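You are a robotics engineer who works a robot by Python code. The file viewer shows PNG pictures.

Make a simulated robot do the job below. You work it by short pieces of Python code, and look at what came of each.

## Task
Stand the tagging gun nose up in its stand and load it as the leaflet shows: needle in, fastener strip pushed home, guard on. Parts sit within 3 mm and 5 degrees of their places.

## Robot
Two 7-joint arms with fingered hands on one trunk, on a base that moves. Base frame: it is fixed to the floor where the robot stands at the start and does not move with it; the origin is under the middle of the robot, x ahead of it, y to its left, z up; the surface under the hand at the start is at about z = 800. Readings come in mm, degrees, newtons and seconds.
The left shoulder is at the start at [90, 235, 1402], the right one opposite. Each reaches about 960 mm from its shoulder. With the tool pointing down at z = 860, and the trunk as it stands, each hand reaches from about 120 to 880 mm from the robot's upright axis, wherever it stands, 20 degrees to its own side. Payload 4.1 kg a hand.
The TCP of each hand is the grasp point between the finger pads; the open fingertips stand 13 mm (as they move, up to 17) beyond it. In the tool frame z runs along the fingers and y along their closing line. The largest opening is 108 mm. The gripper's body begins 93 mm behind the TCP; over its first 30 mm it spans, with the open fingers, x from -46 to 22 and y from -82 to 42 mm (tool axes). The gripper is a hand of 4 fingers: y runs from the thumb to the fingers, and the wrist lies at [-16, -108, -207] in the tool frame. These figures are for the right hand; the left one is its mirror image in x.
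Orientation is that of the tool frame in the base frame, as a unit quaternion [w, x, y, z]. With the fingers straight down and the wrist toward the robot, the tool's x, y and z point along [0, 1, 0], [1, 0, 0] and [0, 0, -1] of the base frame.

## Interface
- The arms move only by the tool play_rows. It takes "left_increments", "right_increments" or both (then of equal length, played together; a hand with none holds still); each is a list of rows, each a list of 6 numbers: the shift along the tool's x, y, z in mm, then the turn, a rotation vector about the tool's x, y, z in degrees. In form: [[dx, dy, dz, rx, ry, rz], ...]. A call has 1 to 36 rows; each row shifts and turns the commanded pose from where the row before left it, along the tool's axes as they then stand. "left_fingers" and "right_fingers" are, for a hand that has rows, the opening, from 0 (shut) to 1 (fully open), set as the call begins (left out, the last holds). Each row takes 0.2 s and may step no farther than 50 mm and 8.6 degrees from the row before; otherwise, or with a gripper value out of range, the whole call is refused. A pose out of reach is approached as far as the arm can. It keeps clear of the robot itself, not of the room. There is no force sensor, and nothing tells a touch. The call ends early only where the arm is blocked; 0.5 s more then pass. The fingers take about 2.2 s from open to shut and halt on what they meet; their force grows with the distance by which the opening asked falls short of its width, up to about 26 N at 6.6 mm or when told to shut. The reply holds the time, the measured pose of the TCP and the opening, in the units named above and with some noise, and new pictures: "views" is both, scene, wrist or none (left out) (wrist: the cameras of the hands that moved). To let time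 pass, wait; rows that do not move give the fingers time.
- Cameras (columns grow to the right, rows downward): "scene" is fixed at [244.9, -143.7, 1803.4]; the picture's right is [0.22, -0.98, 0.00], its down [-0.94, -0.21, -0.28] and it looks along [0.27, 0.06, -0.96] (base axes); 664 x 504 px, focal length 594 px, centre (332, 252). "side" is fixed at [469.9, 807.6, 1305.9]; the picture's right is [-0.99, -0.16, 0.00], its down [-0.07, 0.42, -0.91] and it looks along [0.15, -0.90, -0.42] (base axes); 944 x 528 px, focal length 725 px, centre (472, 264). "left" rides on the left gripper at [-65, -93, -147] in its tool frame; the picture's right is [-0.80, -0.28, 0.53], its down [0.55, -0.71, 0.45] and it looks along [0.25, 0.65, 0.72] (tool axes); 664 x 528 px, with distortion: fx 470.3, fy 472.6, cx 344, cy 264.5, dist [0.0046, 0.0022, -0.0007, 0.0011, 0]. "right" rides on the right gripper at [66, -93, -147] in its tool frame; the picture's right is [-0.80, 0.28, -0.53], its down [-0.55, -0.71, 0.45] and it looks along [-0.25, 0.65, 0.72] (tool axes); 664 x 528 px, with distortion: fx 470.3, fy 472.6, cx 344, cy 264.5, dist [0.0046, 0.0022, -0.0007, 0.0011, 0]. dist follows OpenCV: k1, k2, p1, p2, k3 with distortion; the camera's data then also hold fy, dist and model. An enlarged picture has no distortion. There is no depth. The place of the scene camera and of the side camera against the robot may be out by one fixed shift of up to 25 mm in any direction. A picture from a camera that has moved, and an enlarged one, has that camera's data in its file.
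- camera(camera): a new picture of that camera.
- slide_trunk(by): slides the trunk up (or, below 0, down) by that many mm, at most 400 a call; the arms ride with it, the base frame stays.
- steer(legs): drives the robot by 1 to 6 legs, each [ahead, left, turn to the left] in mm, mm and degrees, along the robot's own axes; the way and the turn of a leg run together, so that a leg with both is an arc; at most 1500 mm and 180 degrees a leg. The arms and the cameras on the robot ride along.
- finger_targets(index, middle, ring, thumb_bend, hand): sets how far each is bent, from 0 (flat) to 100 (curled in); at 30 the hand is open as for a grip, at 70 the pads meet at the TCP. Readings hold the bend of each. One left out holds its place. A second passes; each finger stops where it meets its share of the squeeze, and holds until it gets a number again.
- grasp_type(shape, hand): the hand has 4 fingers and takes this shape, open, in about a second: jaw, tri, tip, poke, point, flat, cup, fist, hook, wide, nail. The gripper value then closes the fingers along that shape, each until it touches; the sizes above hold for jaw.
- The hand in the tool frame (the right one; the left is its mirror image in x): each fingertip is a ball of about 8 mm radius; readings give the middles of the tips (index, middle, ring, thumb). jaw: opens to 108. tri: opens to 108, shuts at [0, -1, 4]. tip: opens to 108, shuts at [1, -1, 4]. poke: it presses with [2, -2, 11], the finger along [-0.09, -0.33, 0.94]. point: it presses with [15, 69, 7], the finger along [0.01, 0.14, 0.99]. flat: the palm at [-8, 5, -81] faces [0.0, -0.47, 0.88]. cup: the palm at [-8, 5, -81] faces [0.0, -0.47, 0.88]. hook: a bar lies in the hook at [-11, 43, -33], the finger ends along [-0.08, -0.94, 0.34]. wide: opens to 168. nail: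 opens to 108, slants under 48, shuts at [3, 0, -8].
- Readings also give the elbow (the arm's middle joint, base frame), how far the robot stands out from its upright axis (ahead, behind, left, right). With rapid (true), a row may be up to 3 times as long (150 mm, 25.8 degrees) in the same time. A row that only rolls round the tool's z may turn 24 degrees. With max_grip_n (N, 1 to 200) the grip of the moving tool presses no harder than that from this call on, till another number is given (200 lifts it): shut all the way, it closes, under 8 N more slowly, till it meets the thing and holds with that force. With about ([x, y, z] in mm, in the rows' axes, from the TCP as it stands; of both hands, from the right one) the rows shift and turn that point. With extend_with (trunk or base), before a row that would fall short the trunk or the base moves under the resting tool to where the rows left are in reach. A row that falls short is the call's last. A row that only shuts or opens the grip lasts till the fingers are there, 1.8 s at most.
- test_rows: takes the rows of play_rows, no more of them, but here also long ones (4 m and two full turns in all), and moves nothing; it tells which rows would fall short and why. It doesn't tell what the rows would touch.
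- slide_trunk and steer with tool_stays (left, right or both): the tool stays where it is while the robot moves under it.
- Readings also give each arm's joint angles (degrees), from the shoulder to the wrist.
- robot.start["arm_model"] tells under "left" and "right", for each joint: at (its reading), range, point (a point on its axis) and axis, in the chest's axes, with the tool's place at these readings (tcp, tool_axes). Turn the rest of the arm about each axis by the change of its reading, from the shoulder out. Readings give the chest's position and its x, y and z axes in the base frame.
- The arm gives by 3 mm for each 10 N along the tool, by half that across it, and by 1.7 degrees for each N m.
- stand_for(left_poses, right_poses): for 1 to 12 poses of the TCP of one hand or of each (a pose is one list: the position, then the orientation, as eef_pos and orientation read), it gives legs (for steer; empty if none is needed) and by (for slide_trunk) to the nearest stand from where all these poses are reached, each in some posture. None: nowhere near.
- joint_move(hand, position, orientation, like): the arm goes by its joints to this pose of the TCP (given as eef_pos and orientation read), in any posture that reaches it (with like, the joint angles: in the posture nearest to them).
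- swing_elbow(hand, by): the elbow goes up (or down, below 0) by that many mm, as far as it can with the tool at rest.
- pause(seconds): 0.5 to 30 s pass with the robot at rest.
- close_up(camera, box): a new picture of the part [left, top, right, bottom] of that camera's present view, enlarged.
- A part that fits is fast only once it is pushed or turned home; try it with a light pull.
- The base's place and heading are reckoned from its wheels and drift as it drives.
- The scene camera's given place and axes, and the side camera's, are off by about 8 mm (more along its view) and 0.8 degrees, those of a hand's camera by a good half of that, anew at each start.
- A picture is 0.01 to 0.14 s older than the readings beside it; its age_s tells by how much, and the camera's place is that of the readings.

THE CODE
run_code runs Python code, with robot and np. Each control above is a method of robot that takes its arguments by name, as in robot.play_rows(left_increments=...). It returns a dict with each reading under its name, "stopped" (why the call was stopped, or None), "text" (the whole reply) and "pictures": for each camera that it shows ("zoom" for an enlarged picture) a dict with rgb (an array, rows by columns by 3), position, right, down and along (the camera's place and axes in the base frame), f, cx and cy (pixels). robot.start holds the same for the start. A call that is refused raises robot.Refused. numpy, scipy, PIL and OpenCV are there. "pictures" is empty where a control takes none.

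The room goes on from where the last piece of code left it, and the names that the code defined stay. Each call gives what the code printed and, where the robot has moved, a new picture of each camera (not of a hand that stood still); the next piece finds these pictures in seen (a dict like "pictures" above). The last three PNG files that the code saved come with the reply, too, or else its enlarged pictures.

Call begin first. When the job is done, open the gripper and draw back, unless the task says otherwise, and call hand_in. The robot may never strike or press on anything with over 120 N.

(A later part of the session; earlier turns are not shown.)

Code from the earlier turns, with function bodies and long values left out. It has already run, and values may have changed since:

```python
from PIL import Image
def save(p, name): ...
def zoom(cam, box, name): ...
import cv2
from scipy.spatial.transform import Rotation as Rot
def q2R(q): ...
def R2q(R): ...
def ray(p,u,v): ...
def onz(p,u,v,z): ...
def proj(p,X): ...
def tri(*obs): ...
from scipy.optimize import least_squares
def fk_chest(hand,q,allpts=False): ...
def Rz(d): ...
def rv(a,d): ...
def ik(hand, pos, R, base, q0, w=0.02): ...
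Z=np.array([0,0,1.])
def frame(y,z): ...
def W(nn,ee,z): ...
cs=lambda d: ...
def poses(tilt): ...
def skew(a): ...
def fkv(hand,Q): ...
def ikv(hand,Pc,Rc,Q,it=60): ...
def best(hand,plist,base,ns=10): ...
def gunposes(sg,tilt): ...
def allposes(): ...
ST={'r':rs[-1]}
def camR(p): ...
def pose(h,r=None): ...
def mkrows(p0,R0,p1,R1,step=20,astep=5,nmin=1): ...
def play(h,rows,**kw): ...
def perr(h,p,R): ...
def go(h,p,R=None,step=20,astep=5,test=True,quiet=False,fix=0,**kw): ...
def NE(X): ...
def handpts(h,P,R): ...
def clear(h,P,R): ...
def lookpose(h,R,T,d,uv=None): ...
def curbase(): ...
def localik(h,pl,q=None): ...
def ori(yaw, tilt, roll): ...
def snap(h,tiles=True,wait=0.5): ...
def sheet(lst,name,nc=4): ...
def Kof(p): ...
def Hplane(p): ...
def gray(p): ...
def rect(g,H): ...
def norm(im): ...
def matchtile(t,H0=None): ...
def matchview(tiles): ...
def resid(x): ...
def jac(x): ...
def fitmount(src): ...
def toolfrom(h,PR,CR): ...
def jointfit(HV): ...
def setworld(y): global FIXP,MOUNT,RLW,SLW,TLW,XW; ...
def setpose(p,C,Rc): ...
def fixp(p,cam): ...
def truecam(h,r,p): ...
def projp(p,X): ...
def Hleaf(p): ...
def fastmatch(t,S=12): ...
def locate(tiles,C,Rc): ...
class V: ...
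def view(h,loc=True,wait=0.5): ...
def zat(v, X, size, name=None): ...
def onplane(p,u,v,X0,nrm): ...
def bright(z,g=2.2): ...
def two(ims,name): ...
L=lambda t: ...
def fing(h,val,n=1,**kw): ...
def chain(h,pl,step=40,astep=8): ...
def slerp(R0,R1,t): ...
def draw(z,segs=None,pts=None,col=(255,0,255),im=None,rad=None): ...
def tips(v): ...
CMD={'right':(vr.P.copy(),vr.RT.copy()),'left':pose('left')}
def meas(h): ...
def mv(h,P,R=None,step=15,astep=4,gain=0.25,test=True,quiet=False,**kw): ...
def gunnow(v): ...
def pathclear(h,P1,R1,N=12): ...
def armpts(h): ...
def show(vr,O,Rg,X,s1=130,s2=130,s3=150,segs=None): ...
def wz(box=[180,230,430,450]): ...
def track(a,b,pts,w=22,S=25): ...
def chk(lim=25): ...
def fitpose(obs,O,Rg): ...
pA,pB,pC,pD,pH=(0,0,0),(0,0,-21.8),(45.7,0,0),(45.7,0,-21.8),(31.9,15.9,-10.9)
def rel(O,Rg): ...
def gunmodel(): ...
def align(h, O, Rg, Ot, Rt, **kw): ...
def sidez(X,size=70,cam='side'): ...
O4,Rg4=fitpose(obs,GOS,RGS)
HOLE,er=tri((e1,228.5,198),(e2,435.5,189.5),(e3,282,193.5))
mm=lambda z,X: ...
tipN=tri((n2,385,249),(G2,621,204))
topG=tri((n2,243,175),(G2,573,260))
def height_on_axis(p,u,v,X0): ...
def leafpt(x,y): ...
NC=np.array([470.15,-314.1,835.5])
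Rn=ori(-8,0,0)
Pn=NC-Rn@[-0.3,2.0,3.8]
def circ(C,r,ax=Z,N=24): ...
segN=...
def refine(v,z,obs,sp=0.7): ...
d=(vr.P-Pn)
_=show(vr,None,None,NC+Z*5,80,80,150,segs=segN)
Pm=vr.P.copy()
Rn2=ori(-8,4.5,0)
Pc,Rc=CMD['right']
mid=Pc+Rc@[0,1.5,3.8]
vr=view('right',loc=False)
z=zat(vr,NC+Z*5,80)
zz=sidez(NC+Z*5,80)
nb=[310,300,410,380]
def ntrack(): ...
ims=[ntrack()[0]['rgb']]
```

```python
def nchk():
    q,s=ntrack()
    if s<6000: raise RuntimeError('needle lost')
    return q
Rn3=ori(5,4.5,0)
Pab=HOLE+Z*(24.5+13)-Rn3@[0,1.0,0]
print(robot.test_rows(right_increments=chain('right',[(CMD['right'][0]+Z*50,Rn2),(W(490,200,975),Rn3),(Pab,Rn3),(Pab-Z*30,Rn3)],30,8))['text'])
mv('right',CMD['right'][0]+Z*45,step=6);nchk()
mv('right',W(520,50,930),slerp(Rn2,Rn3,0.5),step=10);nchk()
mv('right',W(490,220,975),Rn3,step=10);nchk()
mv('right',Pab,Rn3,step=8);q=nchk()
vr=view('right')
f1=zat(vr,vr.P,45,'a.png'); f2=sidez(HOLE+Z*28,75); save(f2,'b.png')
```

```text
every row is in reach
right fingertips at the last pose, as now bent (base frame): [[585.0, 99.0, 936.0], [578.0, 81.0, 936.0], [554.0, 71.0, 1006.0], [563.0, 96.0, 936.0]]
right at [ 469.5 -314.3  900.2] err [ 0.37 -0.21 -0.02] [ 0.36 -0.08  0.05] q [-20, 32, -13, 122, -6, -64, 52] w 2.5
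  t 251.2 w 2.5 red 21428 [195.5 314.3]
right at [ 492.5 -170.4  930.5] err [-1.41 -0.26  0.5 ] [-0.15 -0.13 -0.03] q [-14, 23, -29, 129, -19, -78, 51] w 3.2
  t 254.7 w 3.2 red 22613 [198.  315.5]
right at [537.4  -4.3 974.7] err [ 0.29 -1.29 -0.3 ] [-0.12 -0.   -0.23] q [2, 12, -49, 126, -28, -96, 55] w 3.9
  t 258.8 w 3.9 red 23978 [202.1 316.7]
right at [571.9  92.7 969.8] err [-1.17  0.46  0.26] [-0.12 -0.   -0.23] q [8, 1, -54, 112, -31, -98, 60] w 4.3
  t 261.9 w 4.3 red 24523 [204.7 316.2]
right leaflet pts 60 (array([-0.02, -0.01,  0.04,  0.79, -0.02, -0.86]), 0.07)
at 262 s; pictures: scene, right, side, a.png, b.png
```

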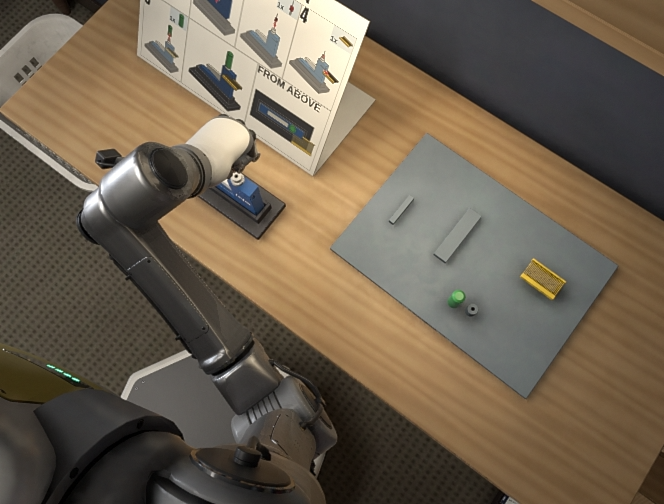

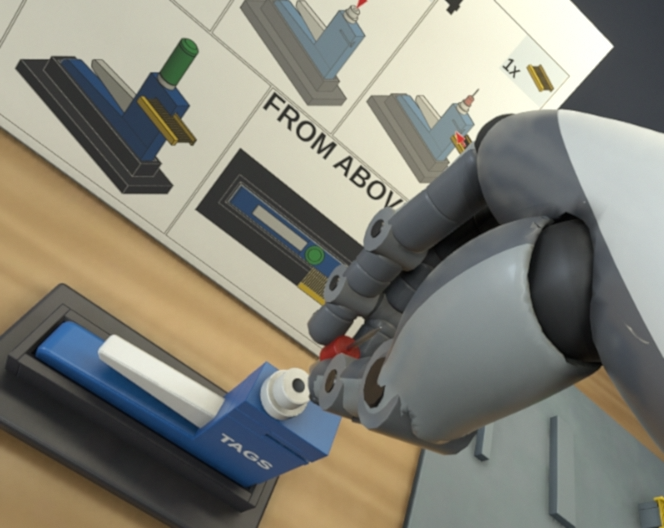

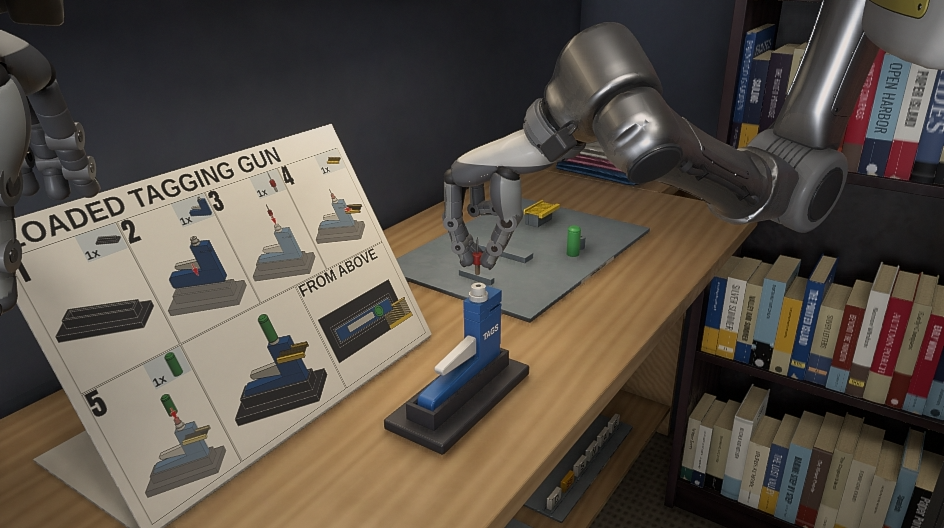

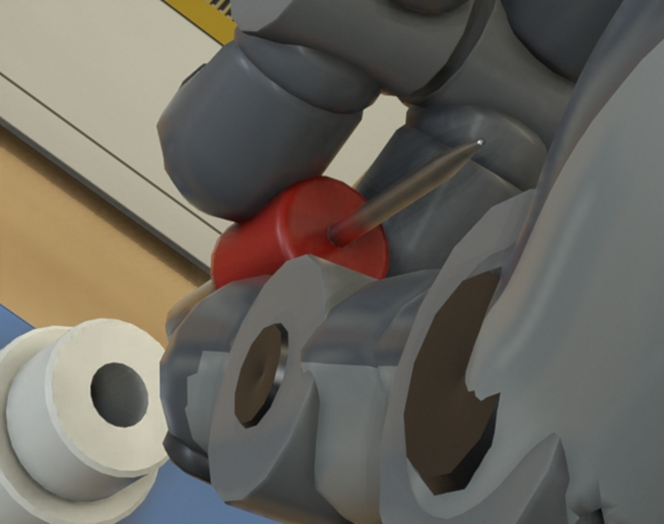

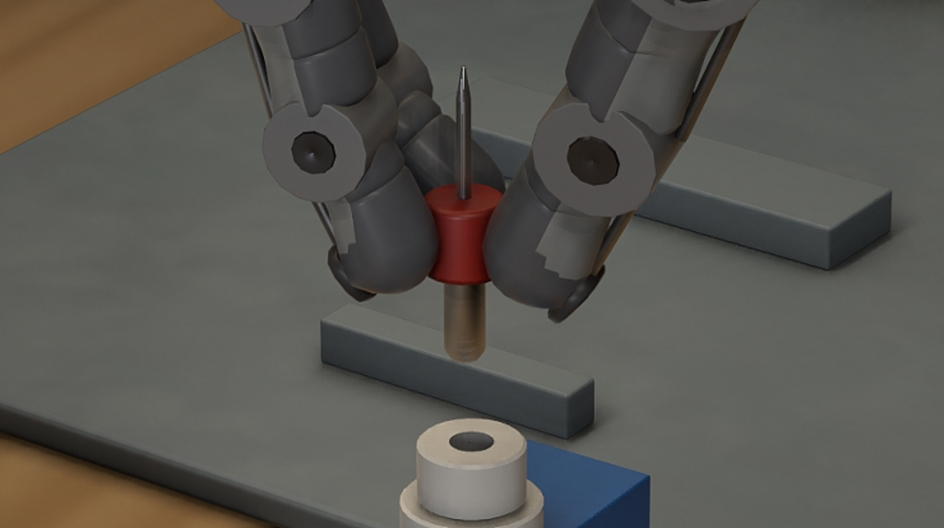

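```python
def needle(f1,f2,a,b,c,d,h1,h2,sh):
    T1=tri((f1,*a),(f2,*b));T2=tri((f1,*c),(f2,*d));Hn=tri((f1,*h1),(f2,*h2))
    ax=T1[0]-T2[0];L=np.linalg.norm(ax);ax/=L
    o,dd=ray(f2,*sh); s=np.linalg.lstsq(np.c_[-ax,-dd],o-T2[0],rcond=None)[0]; B=T2[0]-ax*s[0]
    print('tip',T1,'collar',T2,'hole',Hn,Hn[0]-HOLE);print('len',L,'axis tilt deg',np.degrees(ax[:2]),'shank end at',s[0],'miss',np.linalg.norm(o+dd*s[1]-B),'rel hole',B-Hn[0])
    return B,ax,Hn[0]
B,ax,Hn=needle(f1,f2,(480,142),(463,66),(336,238),(464,197),(119.5,394.5),(471.5,441.5),(465,354))
print('shank d',41*mm(f2,B))
```

```text
tip (array([574.89,  92.58, 991.1 ]), [0.14, 0.14]) collar (array([574.73,  92.79, 971.11]), [0.14, 0.14]) hole (array([573.93,  92.11, 932.2 ]), [0.01, 0.01]) [-0.09  0.2   0.09]
len 19.99420124931242 axis tilt deg [ 0.43 -0.61] shank end at 24.45612884244128 miss 0.14575677216370947 rel hole [ 0.62  0.94 14.46]
shank d 5.872785848756557
at 262 s; pictures: none, as the robot has not moved
```

```python
mv('right',CMD['right'][0]+np.array([-0.62,-0.94,-11.8]),step=3,gain=0,test=False)
vr=view('right')
f1=zat(vr,vr.P,45,'a.png'); f2=sidez(HOLE+Z*22,65); save(f2,'b.png')
```

```text
right at [573.2  91.2 957.5] err [ 1.04 -0.22 -0.3 ] [-0.09 -0.   -0.17] q [8, 2, -54, 111, -32, -96, 61] w 4.3
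right leaflet pts 61 (array([-0.03, -0.02,  0.05, -0.93, -0.72, -0.44]), 0.06)
at 264 s; pictures: scene, right, side, a.png, b.png
```

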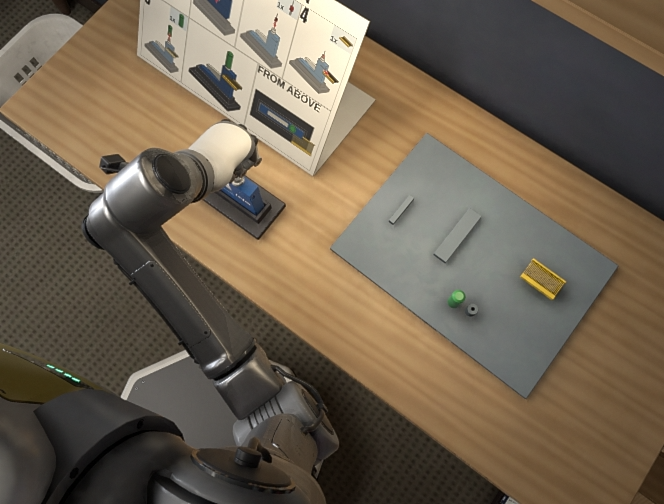

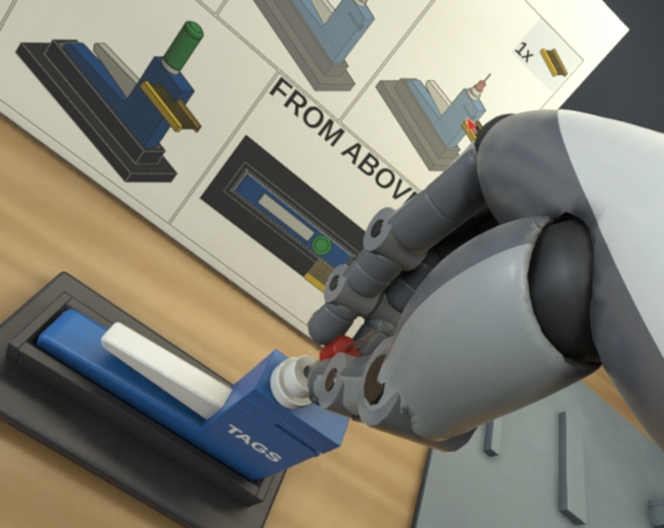

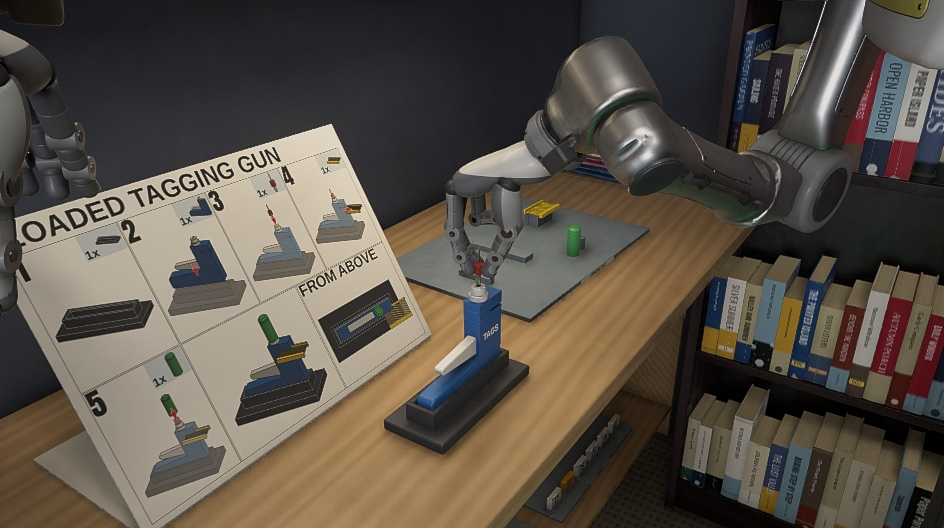

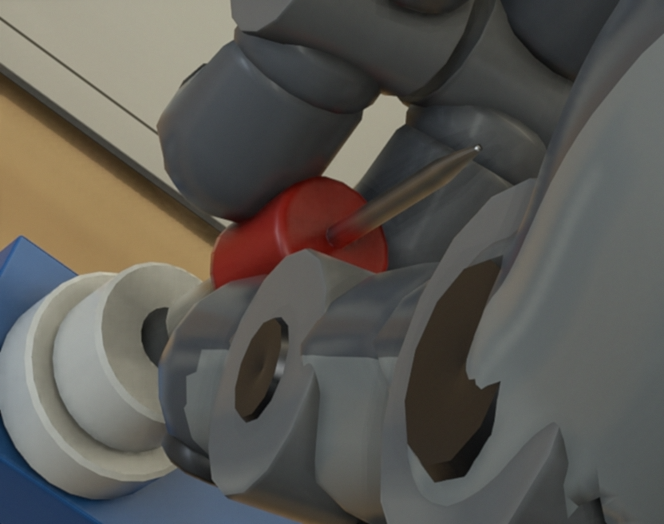

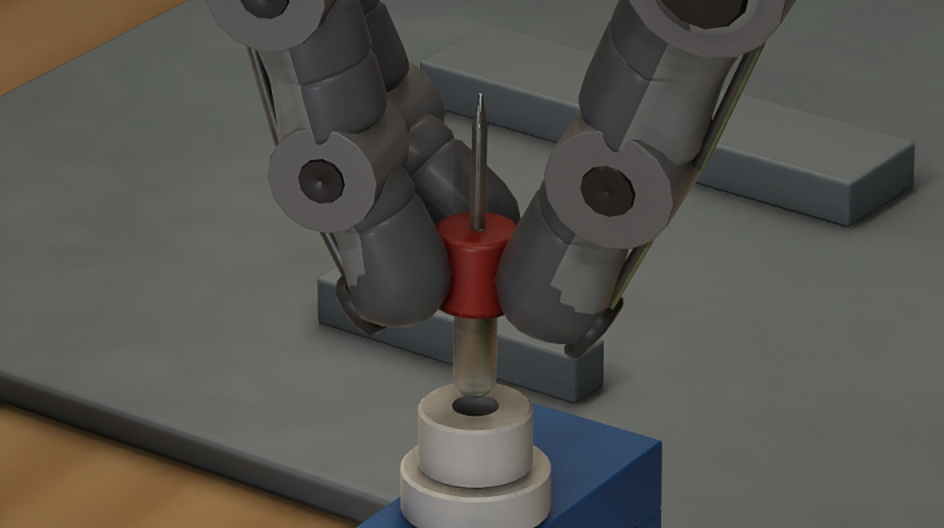

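```python
hp=projp(f1,Hn)[0];print(hp)
B,ax,_h=needle(f1,f2,(477,148),(480.5,94),(333,238),(478,228),tuple(hp),(475.5,406),(475,391))
d=B-Hn
mv('right',CMD['right'][0]-np.array([d[0],d[1],0])*0.8-Z*0.8,step=3,gain=0,test=False)
ims=[]
for dz in (2.5,3):
    mv('right',CMD['right'][0]-Z*dz,step=1,gain=0,test=False); q=nchk(); ims.append(sidez(HOLE+Z*22,65)['rgb'][:,200:750])
two(ims,'a.png');save(q,'b.png')
```

```text
[170.67 339.63]
tip (array([573.19,  91.57, 978.96]), [0.1, 0.1]) collar (array([573.5 ,  91.87, 959.14]), [0.1, 0.1]) hole (array([573.94,  92.07, 932.12]), [0.02, 0.02]) [-0.08  0.16  0.01]
len 19.829063778916773 axis tilt deg [-0.87 -0.87] shank end at 24.62833834413988 miss 0.08649630739479888 rel hole [-0.07  0.17  2.39]
right at [573.2  92.  955.9] err [ 0.99  0.69 -1.1 ] [-0.09 -0.   -0.17] q [8, 2, -54, 111, -32, -96, 61] w 3.6
right at [571.8  90.2 954.3] err [-0.41 -1.11 -0.2 ] [-0.09 -0.   -0.17] q [8, 2, -54, 111, -32, -96, 61] w 4.6
  t 266.1 w 4.6 red 24373 [202.2 318.9]
right at [571.4  92.3 951.5] err [-0.81  0.99 -0.  ] [-0.09 -0.   -0.17] q [7, 2, -54, 110, -32, -95, 61] w 3.7
  t 267.1 w 3.7 red 23574 [200.2 318.2]
at 267 s; pictures: scene, right, side, a.png, b.png
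```

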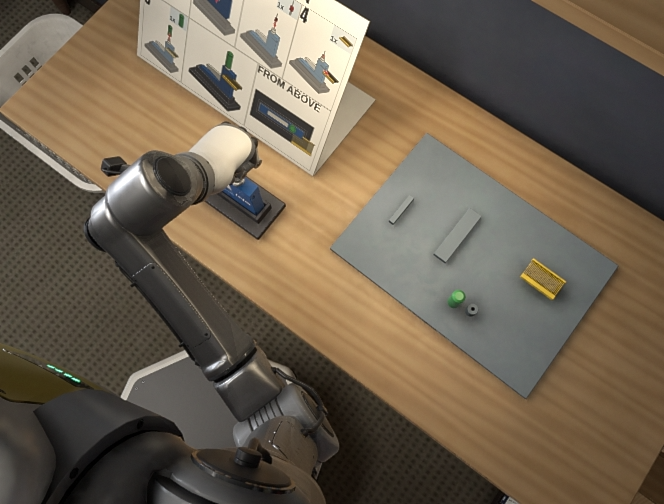

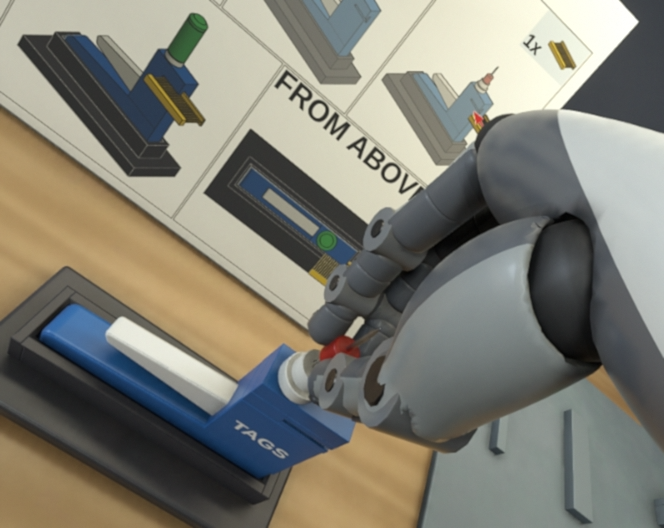

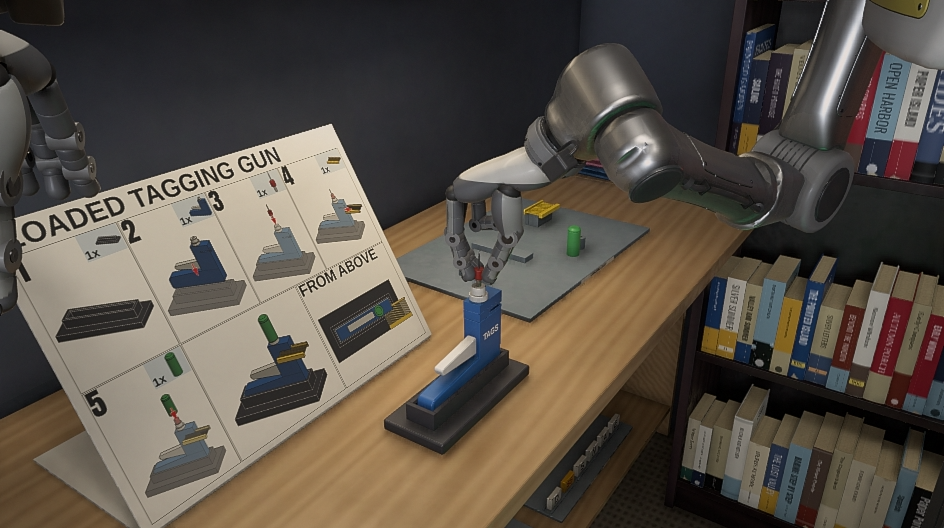

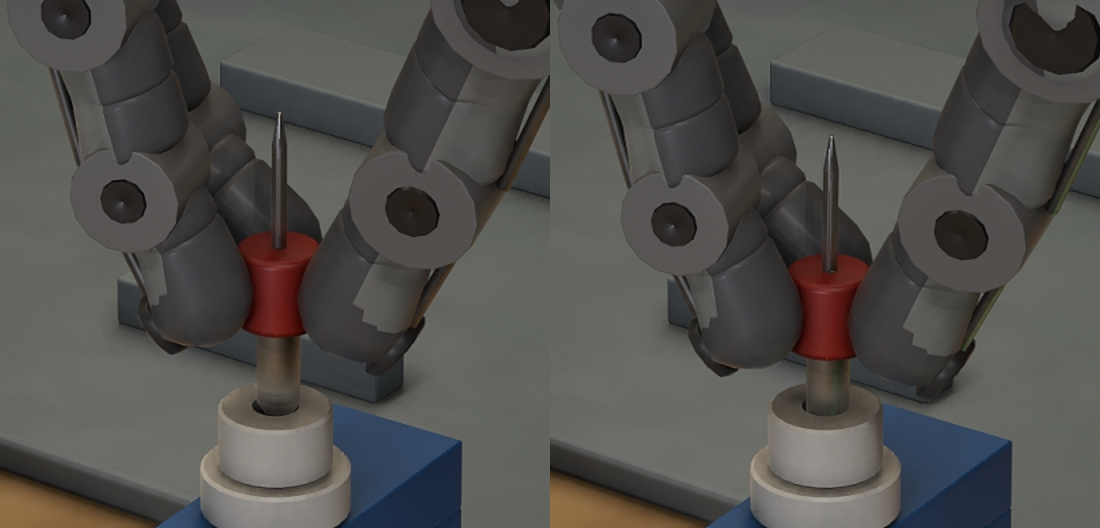

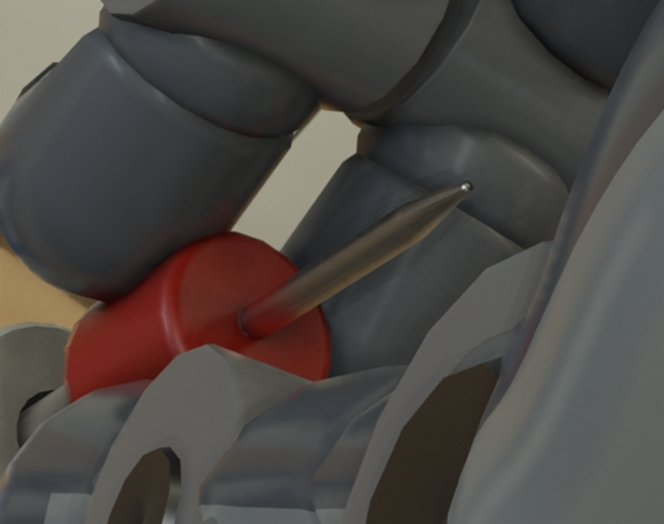

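```python
Xv=HOLE+Z*22
def tipz(q=None):
    q=q or sidez(Xv,65); g=gray(q).astype(float)[60:300,455:505]
    r=cv2.matchTemplate(g.astype(np.float32),TT,cv2.TM_CCOEFF_NORMED);_,mx,_,(i,j)=cv2.minMaxLoc(r)
    u,v=455+i+8.5,60+j+4
    return q,np.round(height_on_axis(q,u,v,HOLE),2),round(mx,2)
q=sidez(Xv,65); TT=gray(q).astype(np.float32)[131:160,473:490].copy()
print(tipz(q)[1:])
ims=[]
for k,dz in enumerate((2,2,2,2,1.5)):
    mv('right',CMD['right'][0]-Z*dz+(np.array([0.3,0,0]) if k==0 else 0),step=1,gain=0,test=False,quiet=True); nchk(); q,X,mx=tipz(); print(CMD['right'][0][2],X,mx); ims.append(q['rgb'][:,300:650])
two(ims[-3:],'a.png')
```

```text
(array([573.1 ,  91.76, 973.07]), 1.0)
  t 268.2 w 4.9 red 25722 [206.3 320.4]
949.5020525703704 [574.57  92.   971.44] 0.86
  t 269.1 w 3.8 red 23771 [201.6 318.6]
947.5020525703704 [574.31  91.96 969.06] 0.86
  t 270.1 w 3.5 red 23526 [199.7 317.4]
945.5020525703704 [573.64  91.85 966.68] 0.73
  t 270.9 w 3.1 red 23147 [200.5 317.2]
943.5020525703704 [573.78  91.87 964.74] 0.82
  t 271.9 w 3.6 red 23469 [202.9 315. ]
942.0020525703704 [573.51  91.83 964.74] 0.87
at 272 s; pictures: scene, right, side, a.png
```

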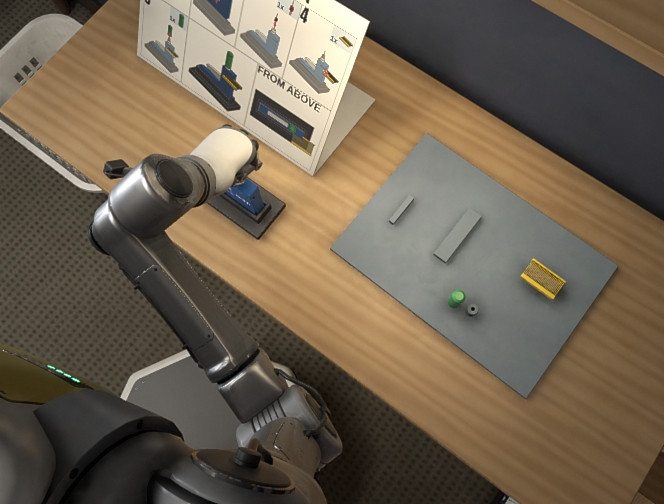

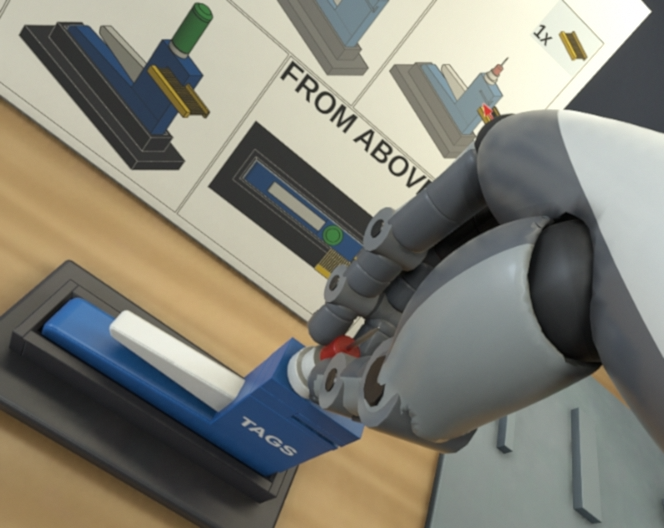

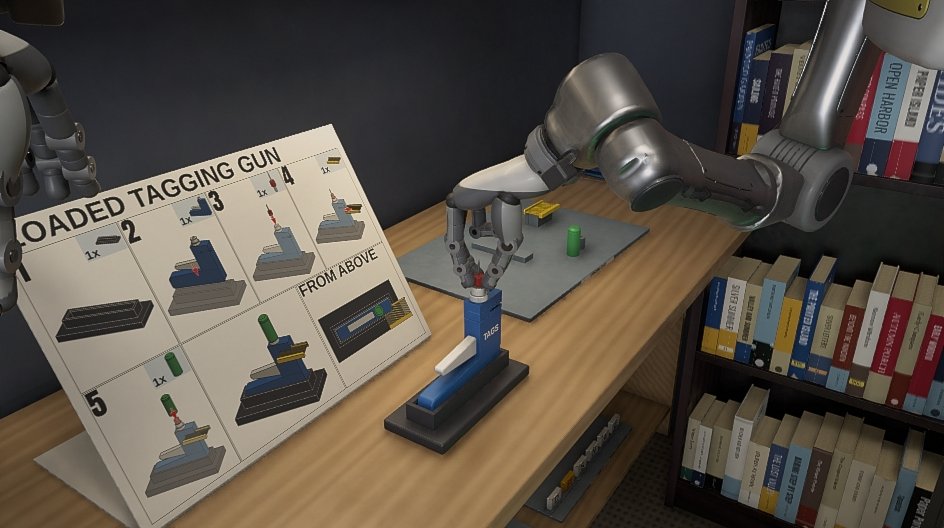

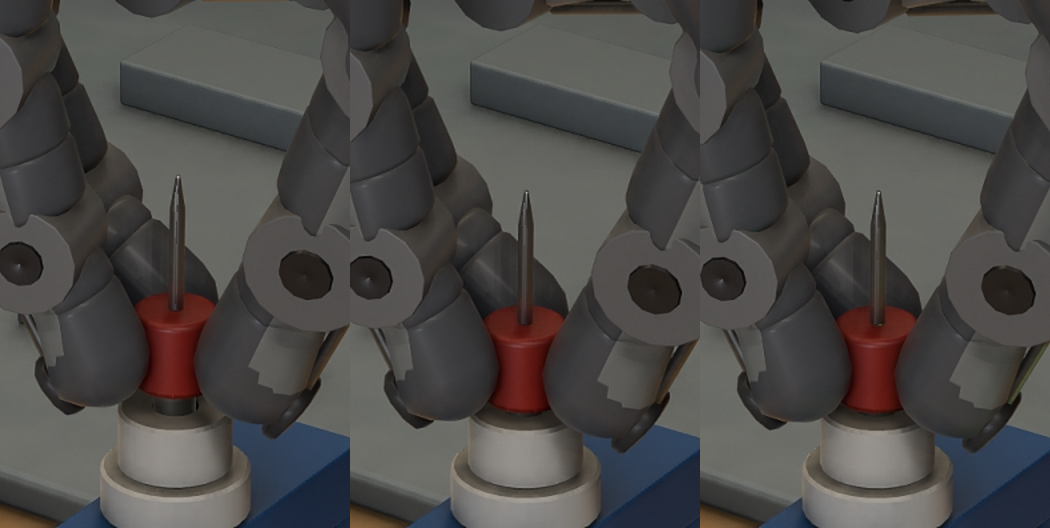

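```python
sg0=sidez(Xv,65); tpg=projp(sg0,np.array([O4+Rg4@pA,O4+Rg4@np.array([32,7,-1])])); tpg=np.clip(tpg,30,[900,495])
fing('right',0.0,max_grip_n=10)
ims=[]
for dz in (-1,-1,2,1.5,1,1):
    mv('right',CMD['right'][0]+Z*dz,step=1,gain=0,test=False,quiet=True); nchk(); q,X,mx=tipz(); print(round(CMD['right'][0][2],1),X,mx,'gun',track(sg0,q,tpg)); ims.append(q['rgb'][:,300:650])
two([ims[1],ims[3],ims[5]],'a.png')
```

```text
open 0.0 3.3 [70.0, 70.0, 100.0, 68.0] [[10.2, 7.8, 3.7], [-9.7, 7.4, 3.9], [-26.7, -3.9, -69.6], [0.6, -11.4, 3.1]]
  t 273.2 w 5.0 red 21044 [214.6 302.8]
941.0 [574.58  92.   965.33] 0.86 gun [(-1.0, -0.2, 1.0), (-1.3, -0.3, 0.99)]
  t 273.9 w 3.2 red 19537 [208.9 303.5]
940.0 [574.58  92.   964.89] 0.72 gun [(-1.5, 0.1, 0.99), (-1.9, 0.1, 0.99)]
  t 274.9 w 3.5 red 20209 [208.5 304.9]
942.0 [574.98  92.07 965.19] 0.82 gun [(-2.9, -0.5, 0.99), (-3.2, -0.9, 0.99)]
  t 275.8 w 3.3 red 19685 [206.4 301.9]
943.5 [574.18  91.93 966.53] 0.73 gun [(-3.9, -0.9, 1.0), (-4.3, -1.2, 0.99)]
  t 276.4 w 3.6 red 22386 [204.4 307.2]
944.5 [574.98  92.07 966.08] 0.82 gun [(-3.6, -1.0, 0.99), (-3.8, -1.1, 0.98)]
  t 277.1 w 3.7 red 22165 [203.9 307.4]
945.5 [575.52  92.15 967.43] 0.63 gun [(-4.2, -1.2, 1.0), (-4.1, -1.9, 0.97)]
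at 277 s; pictures: scene, side, a.png
```

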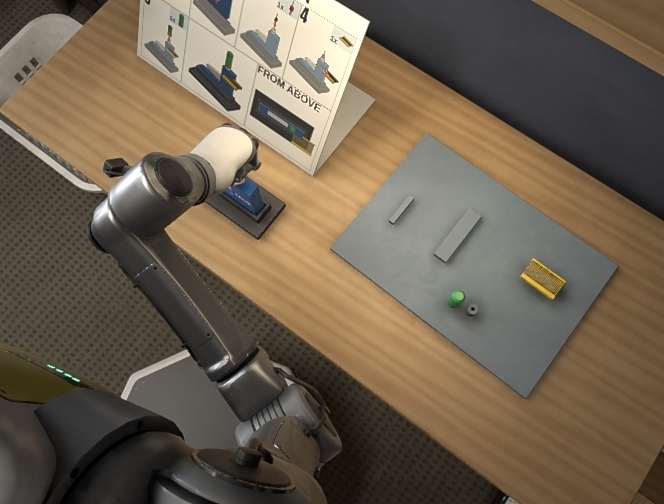

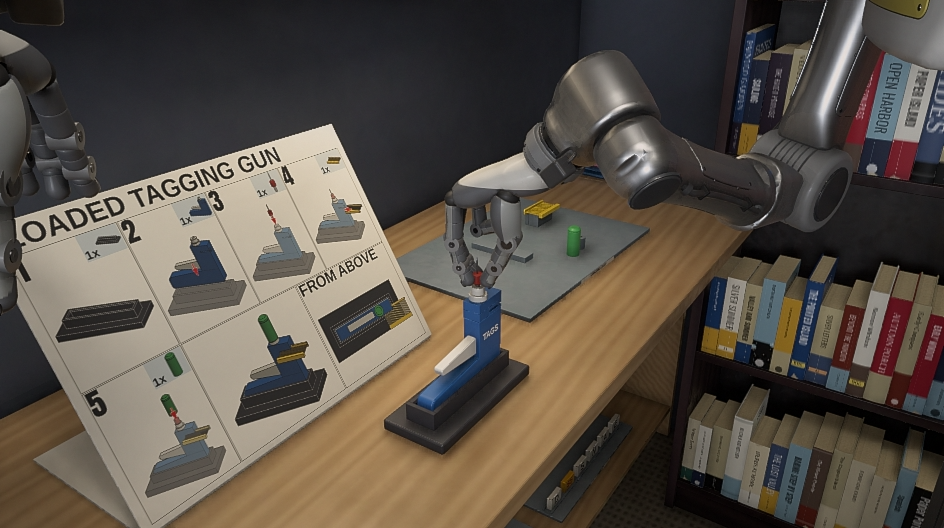

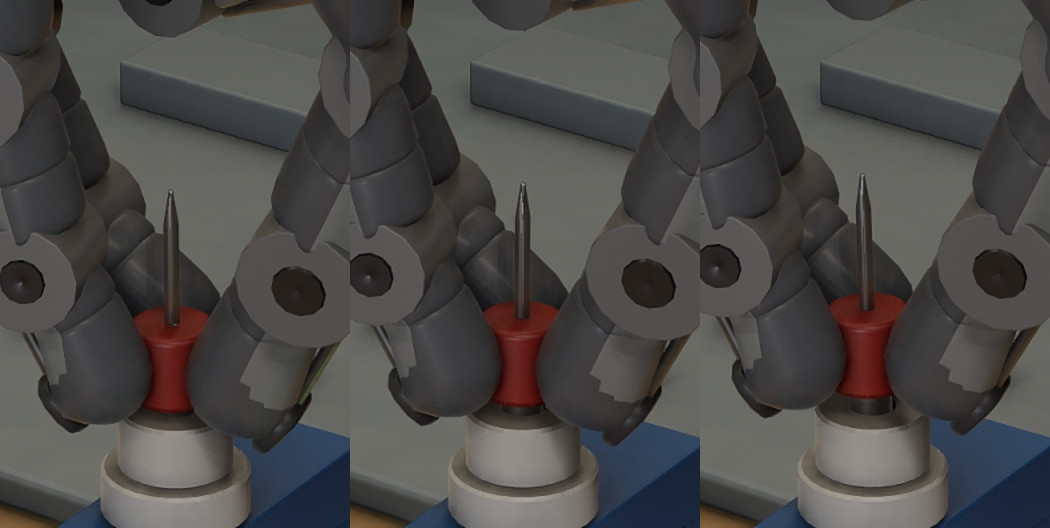

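```python
mv('right',CMD['right'][0]-Z*2.8,step=1,gain=0,test=False,quiet=True); print(tipz()[1:])
fing('right',0.2,max_grip_n=8); q,X,mx=tipz(); print(X,mx)
mv('right',CMD['right'][0]+Z*12,step=4,gain=0,test=False)
vr=view('right')
f1=zat(vr,HOLE+Z*12,45,'a.png'); f2=sidez(HOLE+Z*12,50); save(f2,'b.png')
```

```text
(array([574.72,  92.02, 965.78]), 0.9)
open 0.2 23.1 [62.0, 61.0, 95.0, 61.0] [[10.2, 19.2, 4.0], [-8.6, 19.7, 4.3], [-26.9, -7.6, -60.3], [-1.2, -19.0, 2.9]]
[574.32  91.96 963.09] 0.7
right at [572.4  90.8 954.7] err [-0.11 -0.51 -0.  ] [-0.09 -0.   -0.17] q [8, 2, -54, 111, -32, -96, 61] w 23.2
right leaflet pts 55 (array([ 0.04, -0.08,  0.03, -0.4 , -0.72, -0.61]), 0.06)
at 281 s; pictures: scene, right, side, a.png, b.png
```

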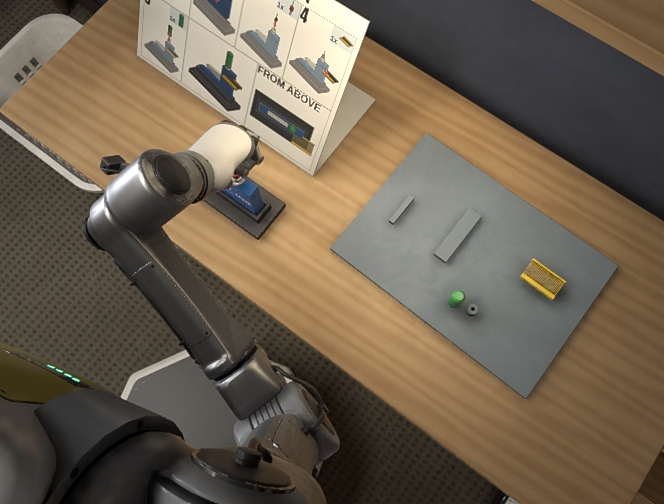

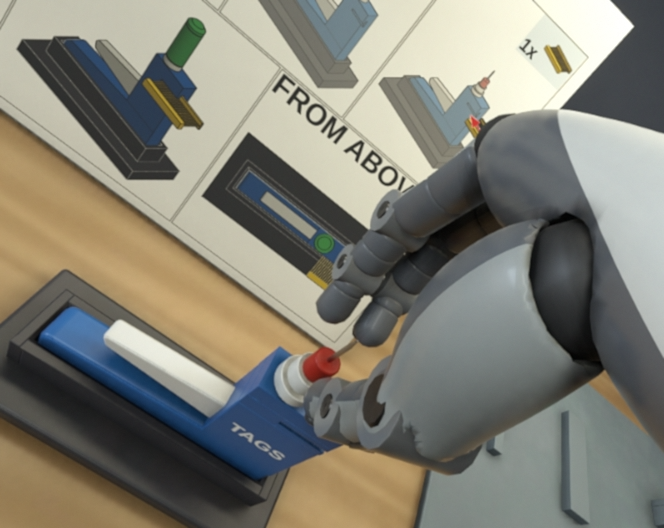

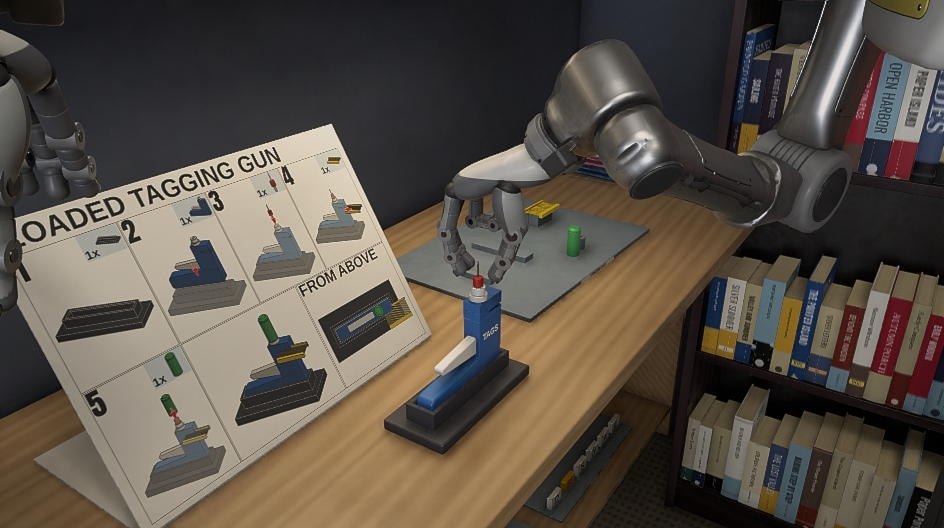

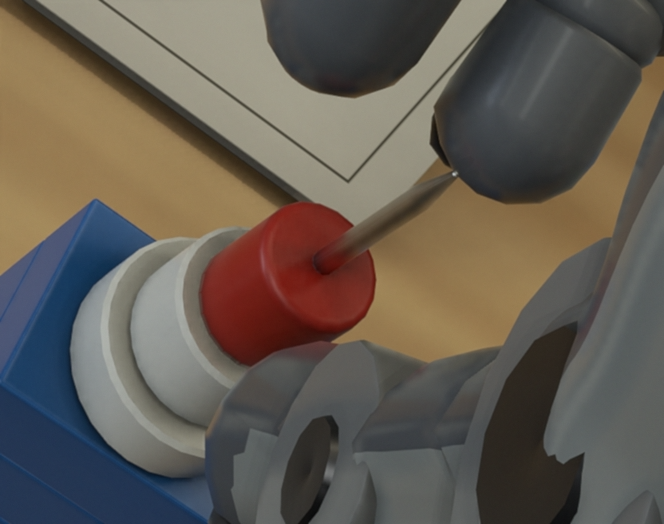

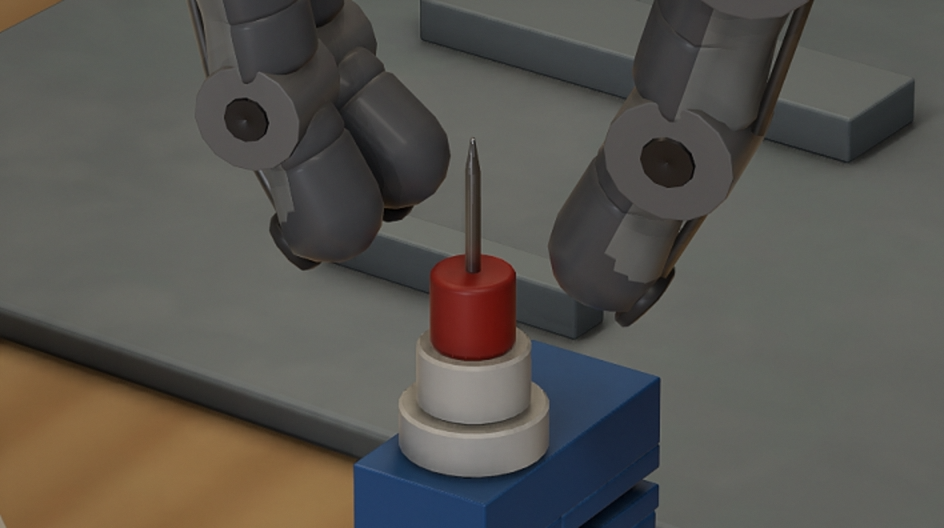

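```python
tN=tri((f1,455.5,173),(f2,473,138));cN=tri((f1,322,263),(f2,473,269));print(tN,cN)
Pc=CMD['right'][0].copy();Pc[2]=945.6
mv('right',Pc,step=3,gain=0,test=False)
fing('right',0.0,max_grip_n=9); ST['r']=robot.pause(seconds=0.6)
sg0=sidez(Xv,65); print(tipz(sg0)[1:])
ims=[]
for dz in (-1,-1,-1,-1,3,1,1,1):
    mv('right',CMD['right'][0]+Z*dz,step=1,gain=0,test=False,quiet=True); q,X,mx=tipz(); print(round(CMD['right'][0][2],1),ST['r']['right_eef_pos'][2],X,mx,'gun',track(sg0,q,tpg)); ims.append(q['rgb'][:,300:650])
two([sg0['rgb'][:,300:650],ims[3],ims[-1]],'a.png')
```

```text
(array([574.12,  92.41, 963.26]), [0.08, 0.08]) (array([574.14,  92.38, 943.42]), [0.08, 0.08])
right at [572.9  91.2 945. ] err [ 0.39 -0.11 -0.6 ] [-0.09 -0.   -0.17] q [7, 2, -55, 110, -32, -94, 62] w 23.2
open 0.0 3.8 [70.0, 70.0, 96.0, 67.0] [[9.4, 7.5, 4.6], [-8.6, 7.2, 4.7], [-26.7, -6.8, -61.3], [0.5, -12.4, 3.3]]
(array([573.51,  91.83, 963.54]), 0.64)
944.6 944.8 [574.32  91.96 963.39] 0.65 gun [(-0.5, -0.3, 0.99), (-1.1, -0.2, 0.99)]
943.6 945.1 [574.32  91.96 963.24] 0.66 gun [(-2.0, -0.1, 1.0), (-2.3, -0.2, 0.99)]
942.6 944.9 [574.72  92.02 963.24] 0.66 gun [(-3.6, -0.7, 0.99), (-3.8, -0.8, 0.99)]
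941.6 943.8 [574.05  91.91 963.09] 0.65 gun [(-0.8, 0.6, 0.99), (-1.0, 1.0, 0.99)]
944.6 944.7 [573.78  91.87 963.54] 0.69 gun [(0.4, -0.6, 0.99), (0.4, -1.0, 0.99)]
945.6 944.7 [574.05  91.91 963.09] 0.69 gun [(-0.1, 0.5, 1.0), (0.0, 0.2, 1.0)]
946.6 947.5 [573.78  91.87 965.63] 0.65 gun [(1.5, -13.3, 0.99), (1.7, -15.3, 0.99)]
947.6 947.2 [574.31  91.96 966.08] 0.64 gun [(-0.6, -18.2, 0.99), (-1.4, -18.4, 0.99)]
at 291 s; pictures: scene, right, side, a.png
```

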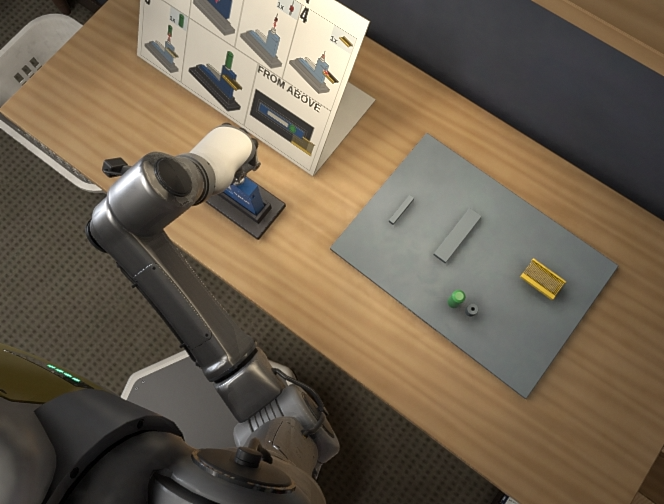

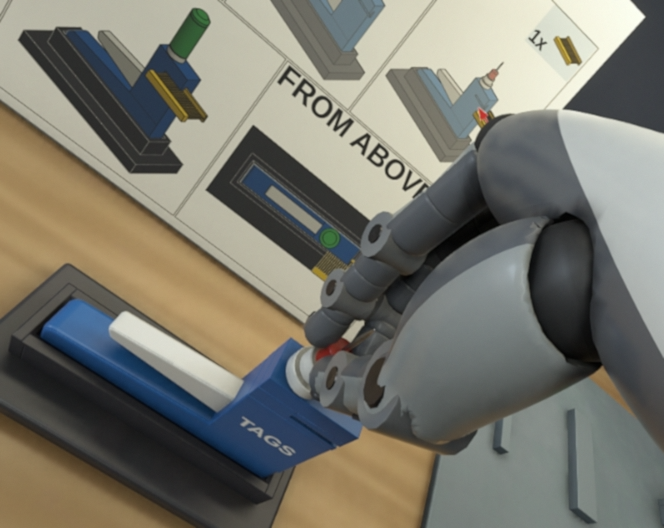

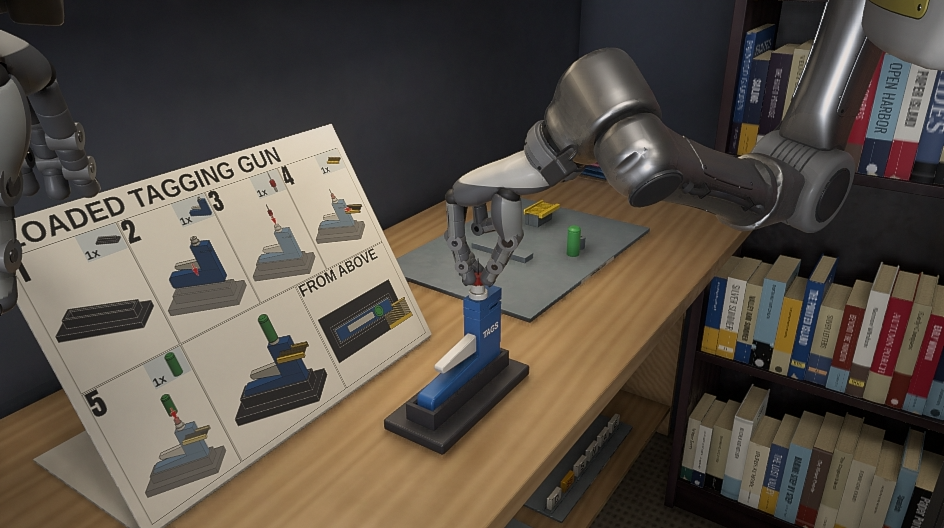

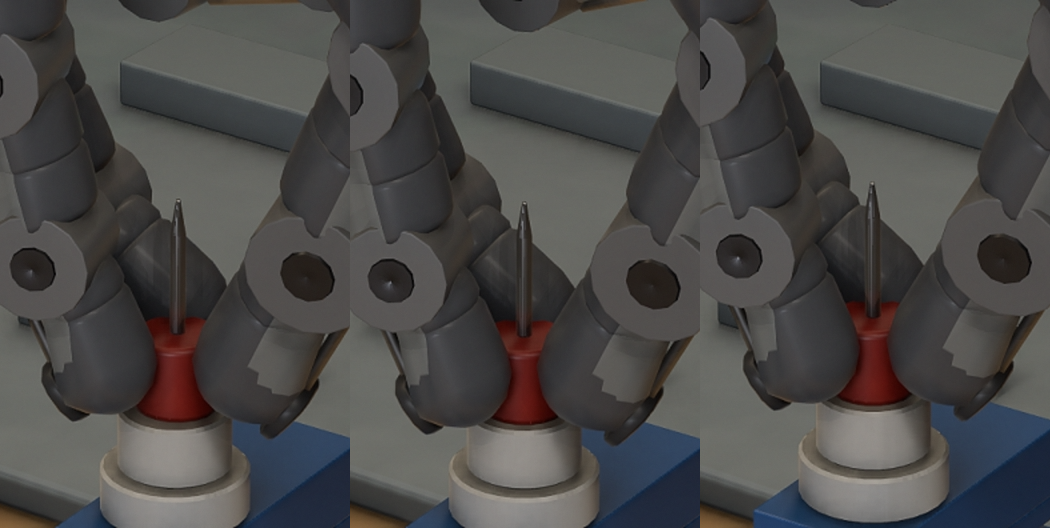

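```python
mv('right',CMD['right'][0]-Z*2.6,step=1,gain=0,test=False,quiet=True); q,X,mx=tipz(); print(X,track(sg0,q,tpg))
fing('right',0.25,max_grip_n=8); q,X,mx=tipz(); print(X,track(sg0,q,tpg))
mv('right',CMD['right'][0]+Z*45,step=8)
mv('right',W(490,200,1000),ori(15,5,0),step=15)
vr=view('right');vd=view('side');vs=view('scene')
X=O4+Rg4@[22,5,-11]
e1=zat(vr,X,90,'a.png');e2=zat(vd,X,90,'b.png');e3=zat(vs,X,90,'c.png')
```

```text
[574.18  91.94 964.14] [(-0.4, -4.2, 0.99), (-0.1, -5.8, 0.99)]
open 0.25 27.2 [60.0, 60.0, 95.0, 59.0] [[8.8, 21.2, 4.4], [-9.1, 21.2, 5.3], [-27.1, -7.9, -60.8], [-1.2, -22.1, 2.3]]
[574.18  91.94 963.24] [(-1.4, 20.7, 0.6), (-1.9, 0.0, 0.91)]
right at [572.   90.3 991.2] err [-0.51 -1.01  1.2 ] [ 0.    0.06 -0.17] q [10, 0, -54, 115, -31, -101, 58] w 27.5
right at [ 528.5  -20.6 1001.4] err [-0.32  0.61  1.4 ] [ 0.24 -0.22 -0.07] q [2, 18, -47, 134, -20, -94, 47] w 27.6
right leaflet pts 73 (array([ 0.  ,  0.11,  0.03,  0.14, -0.4 , -0.11]), 0.08)
at 298 s; pictures: scene, right, side, a.png, b.png, c.png
```

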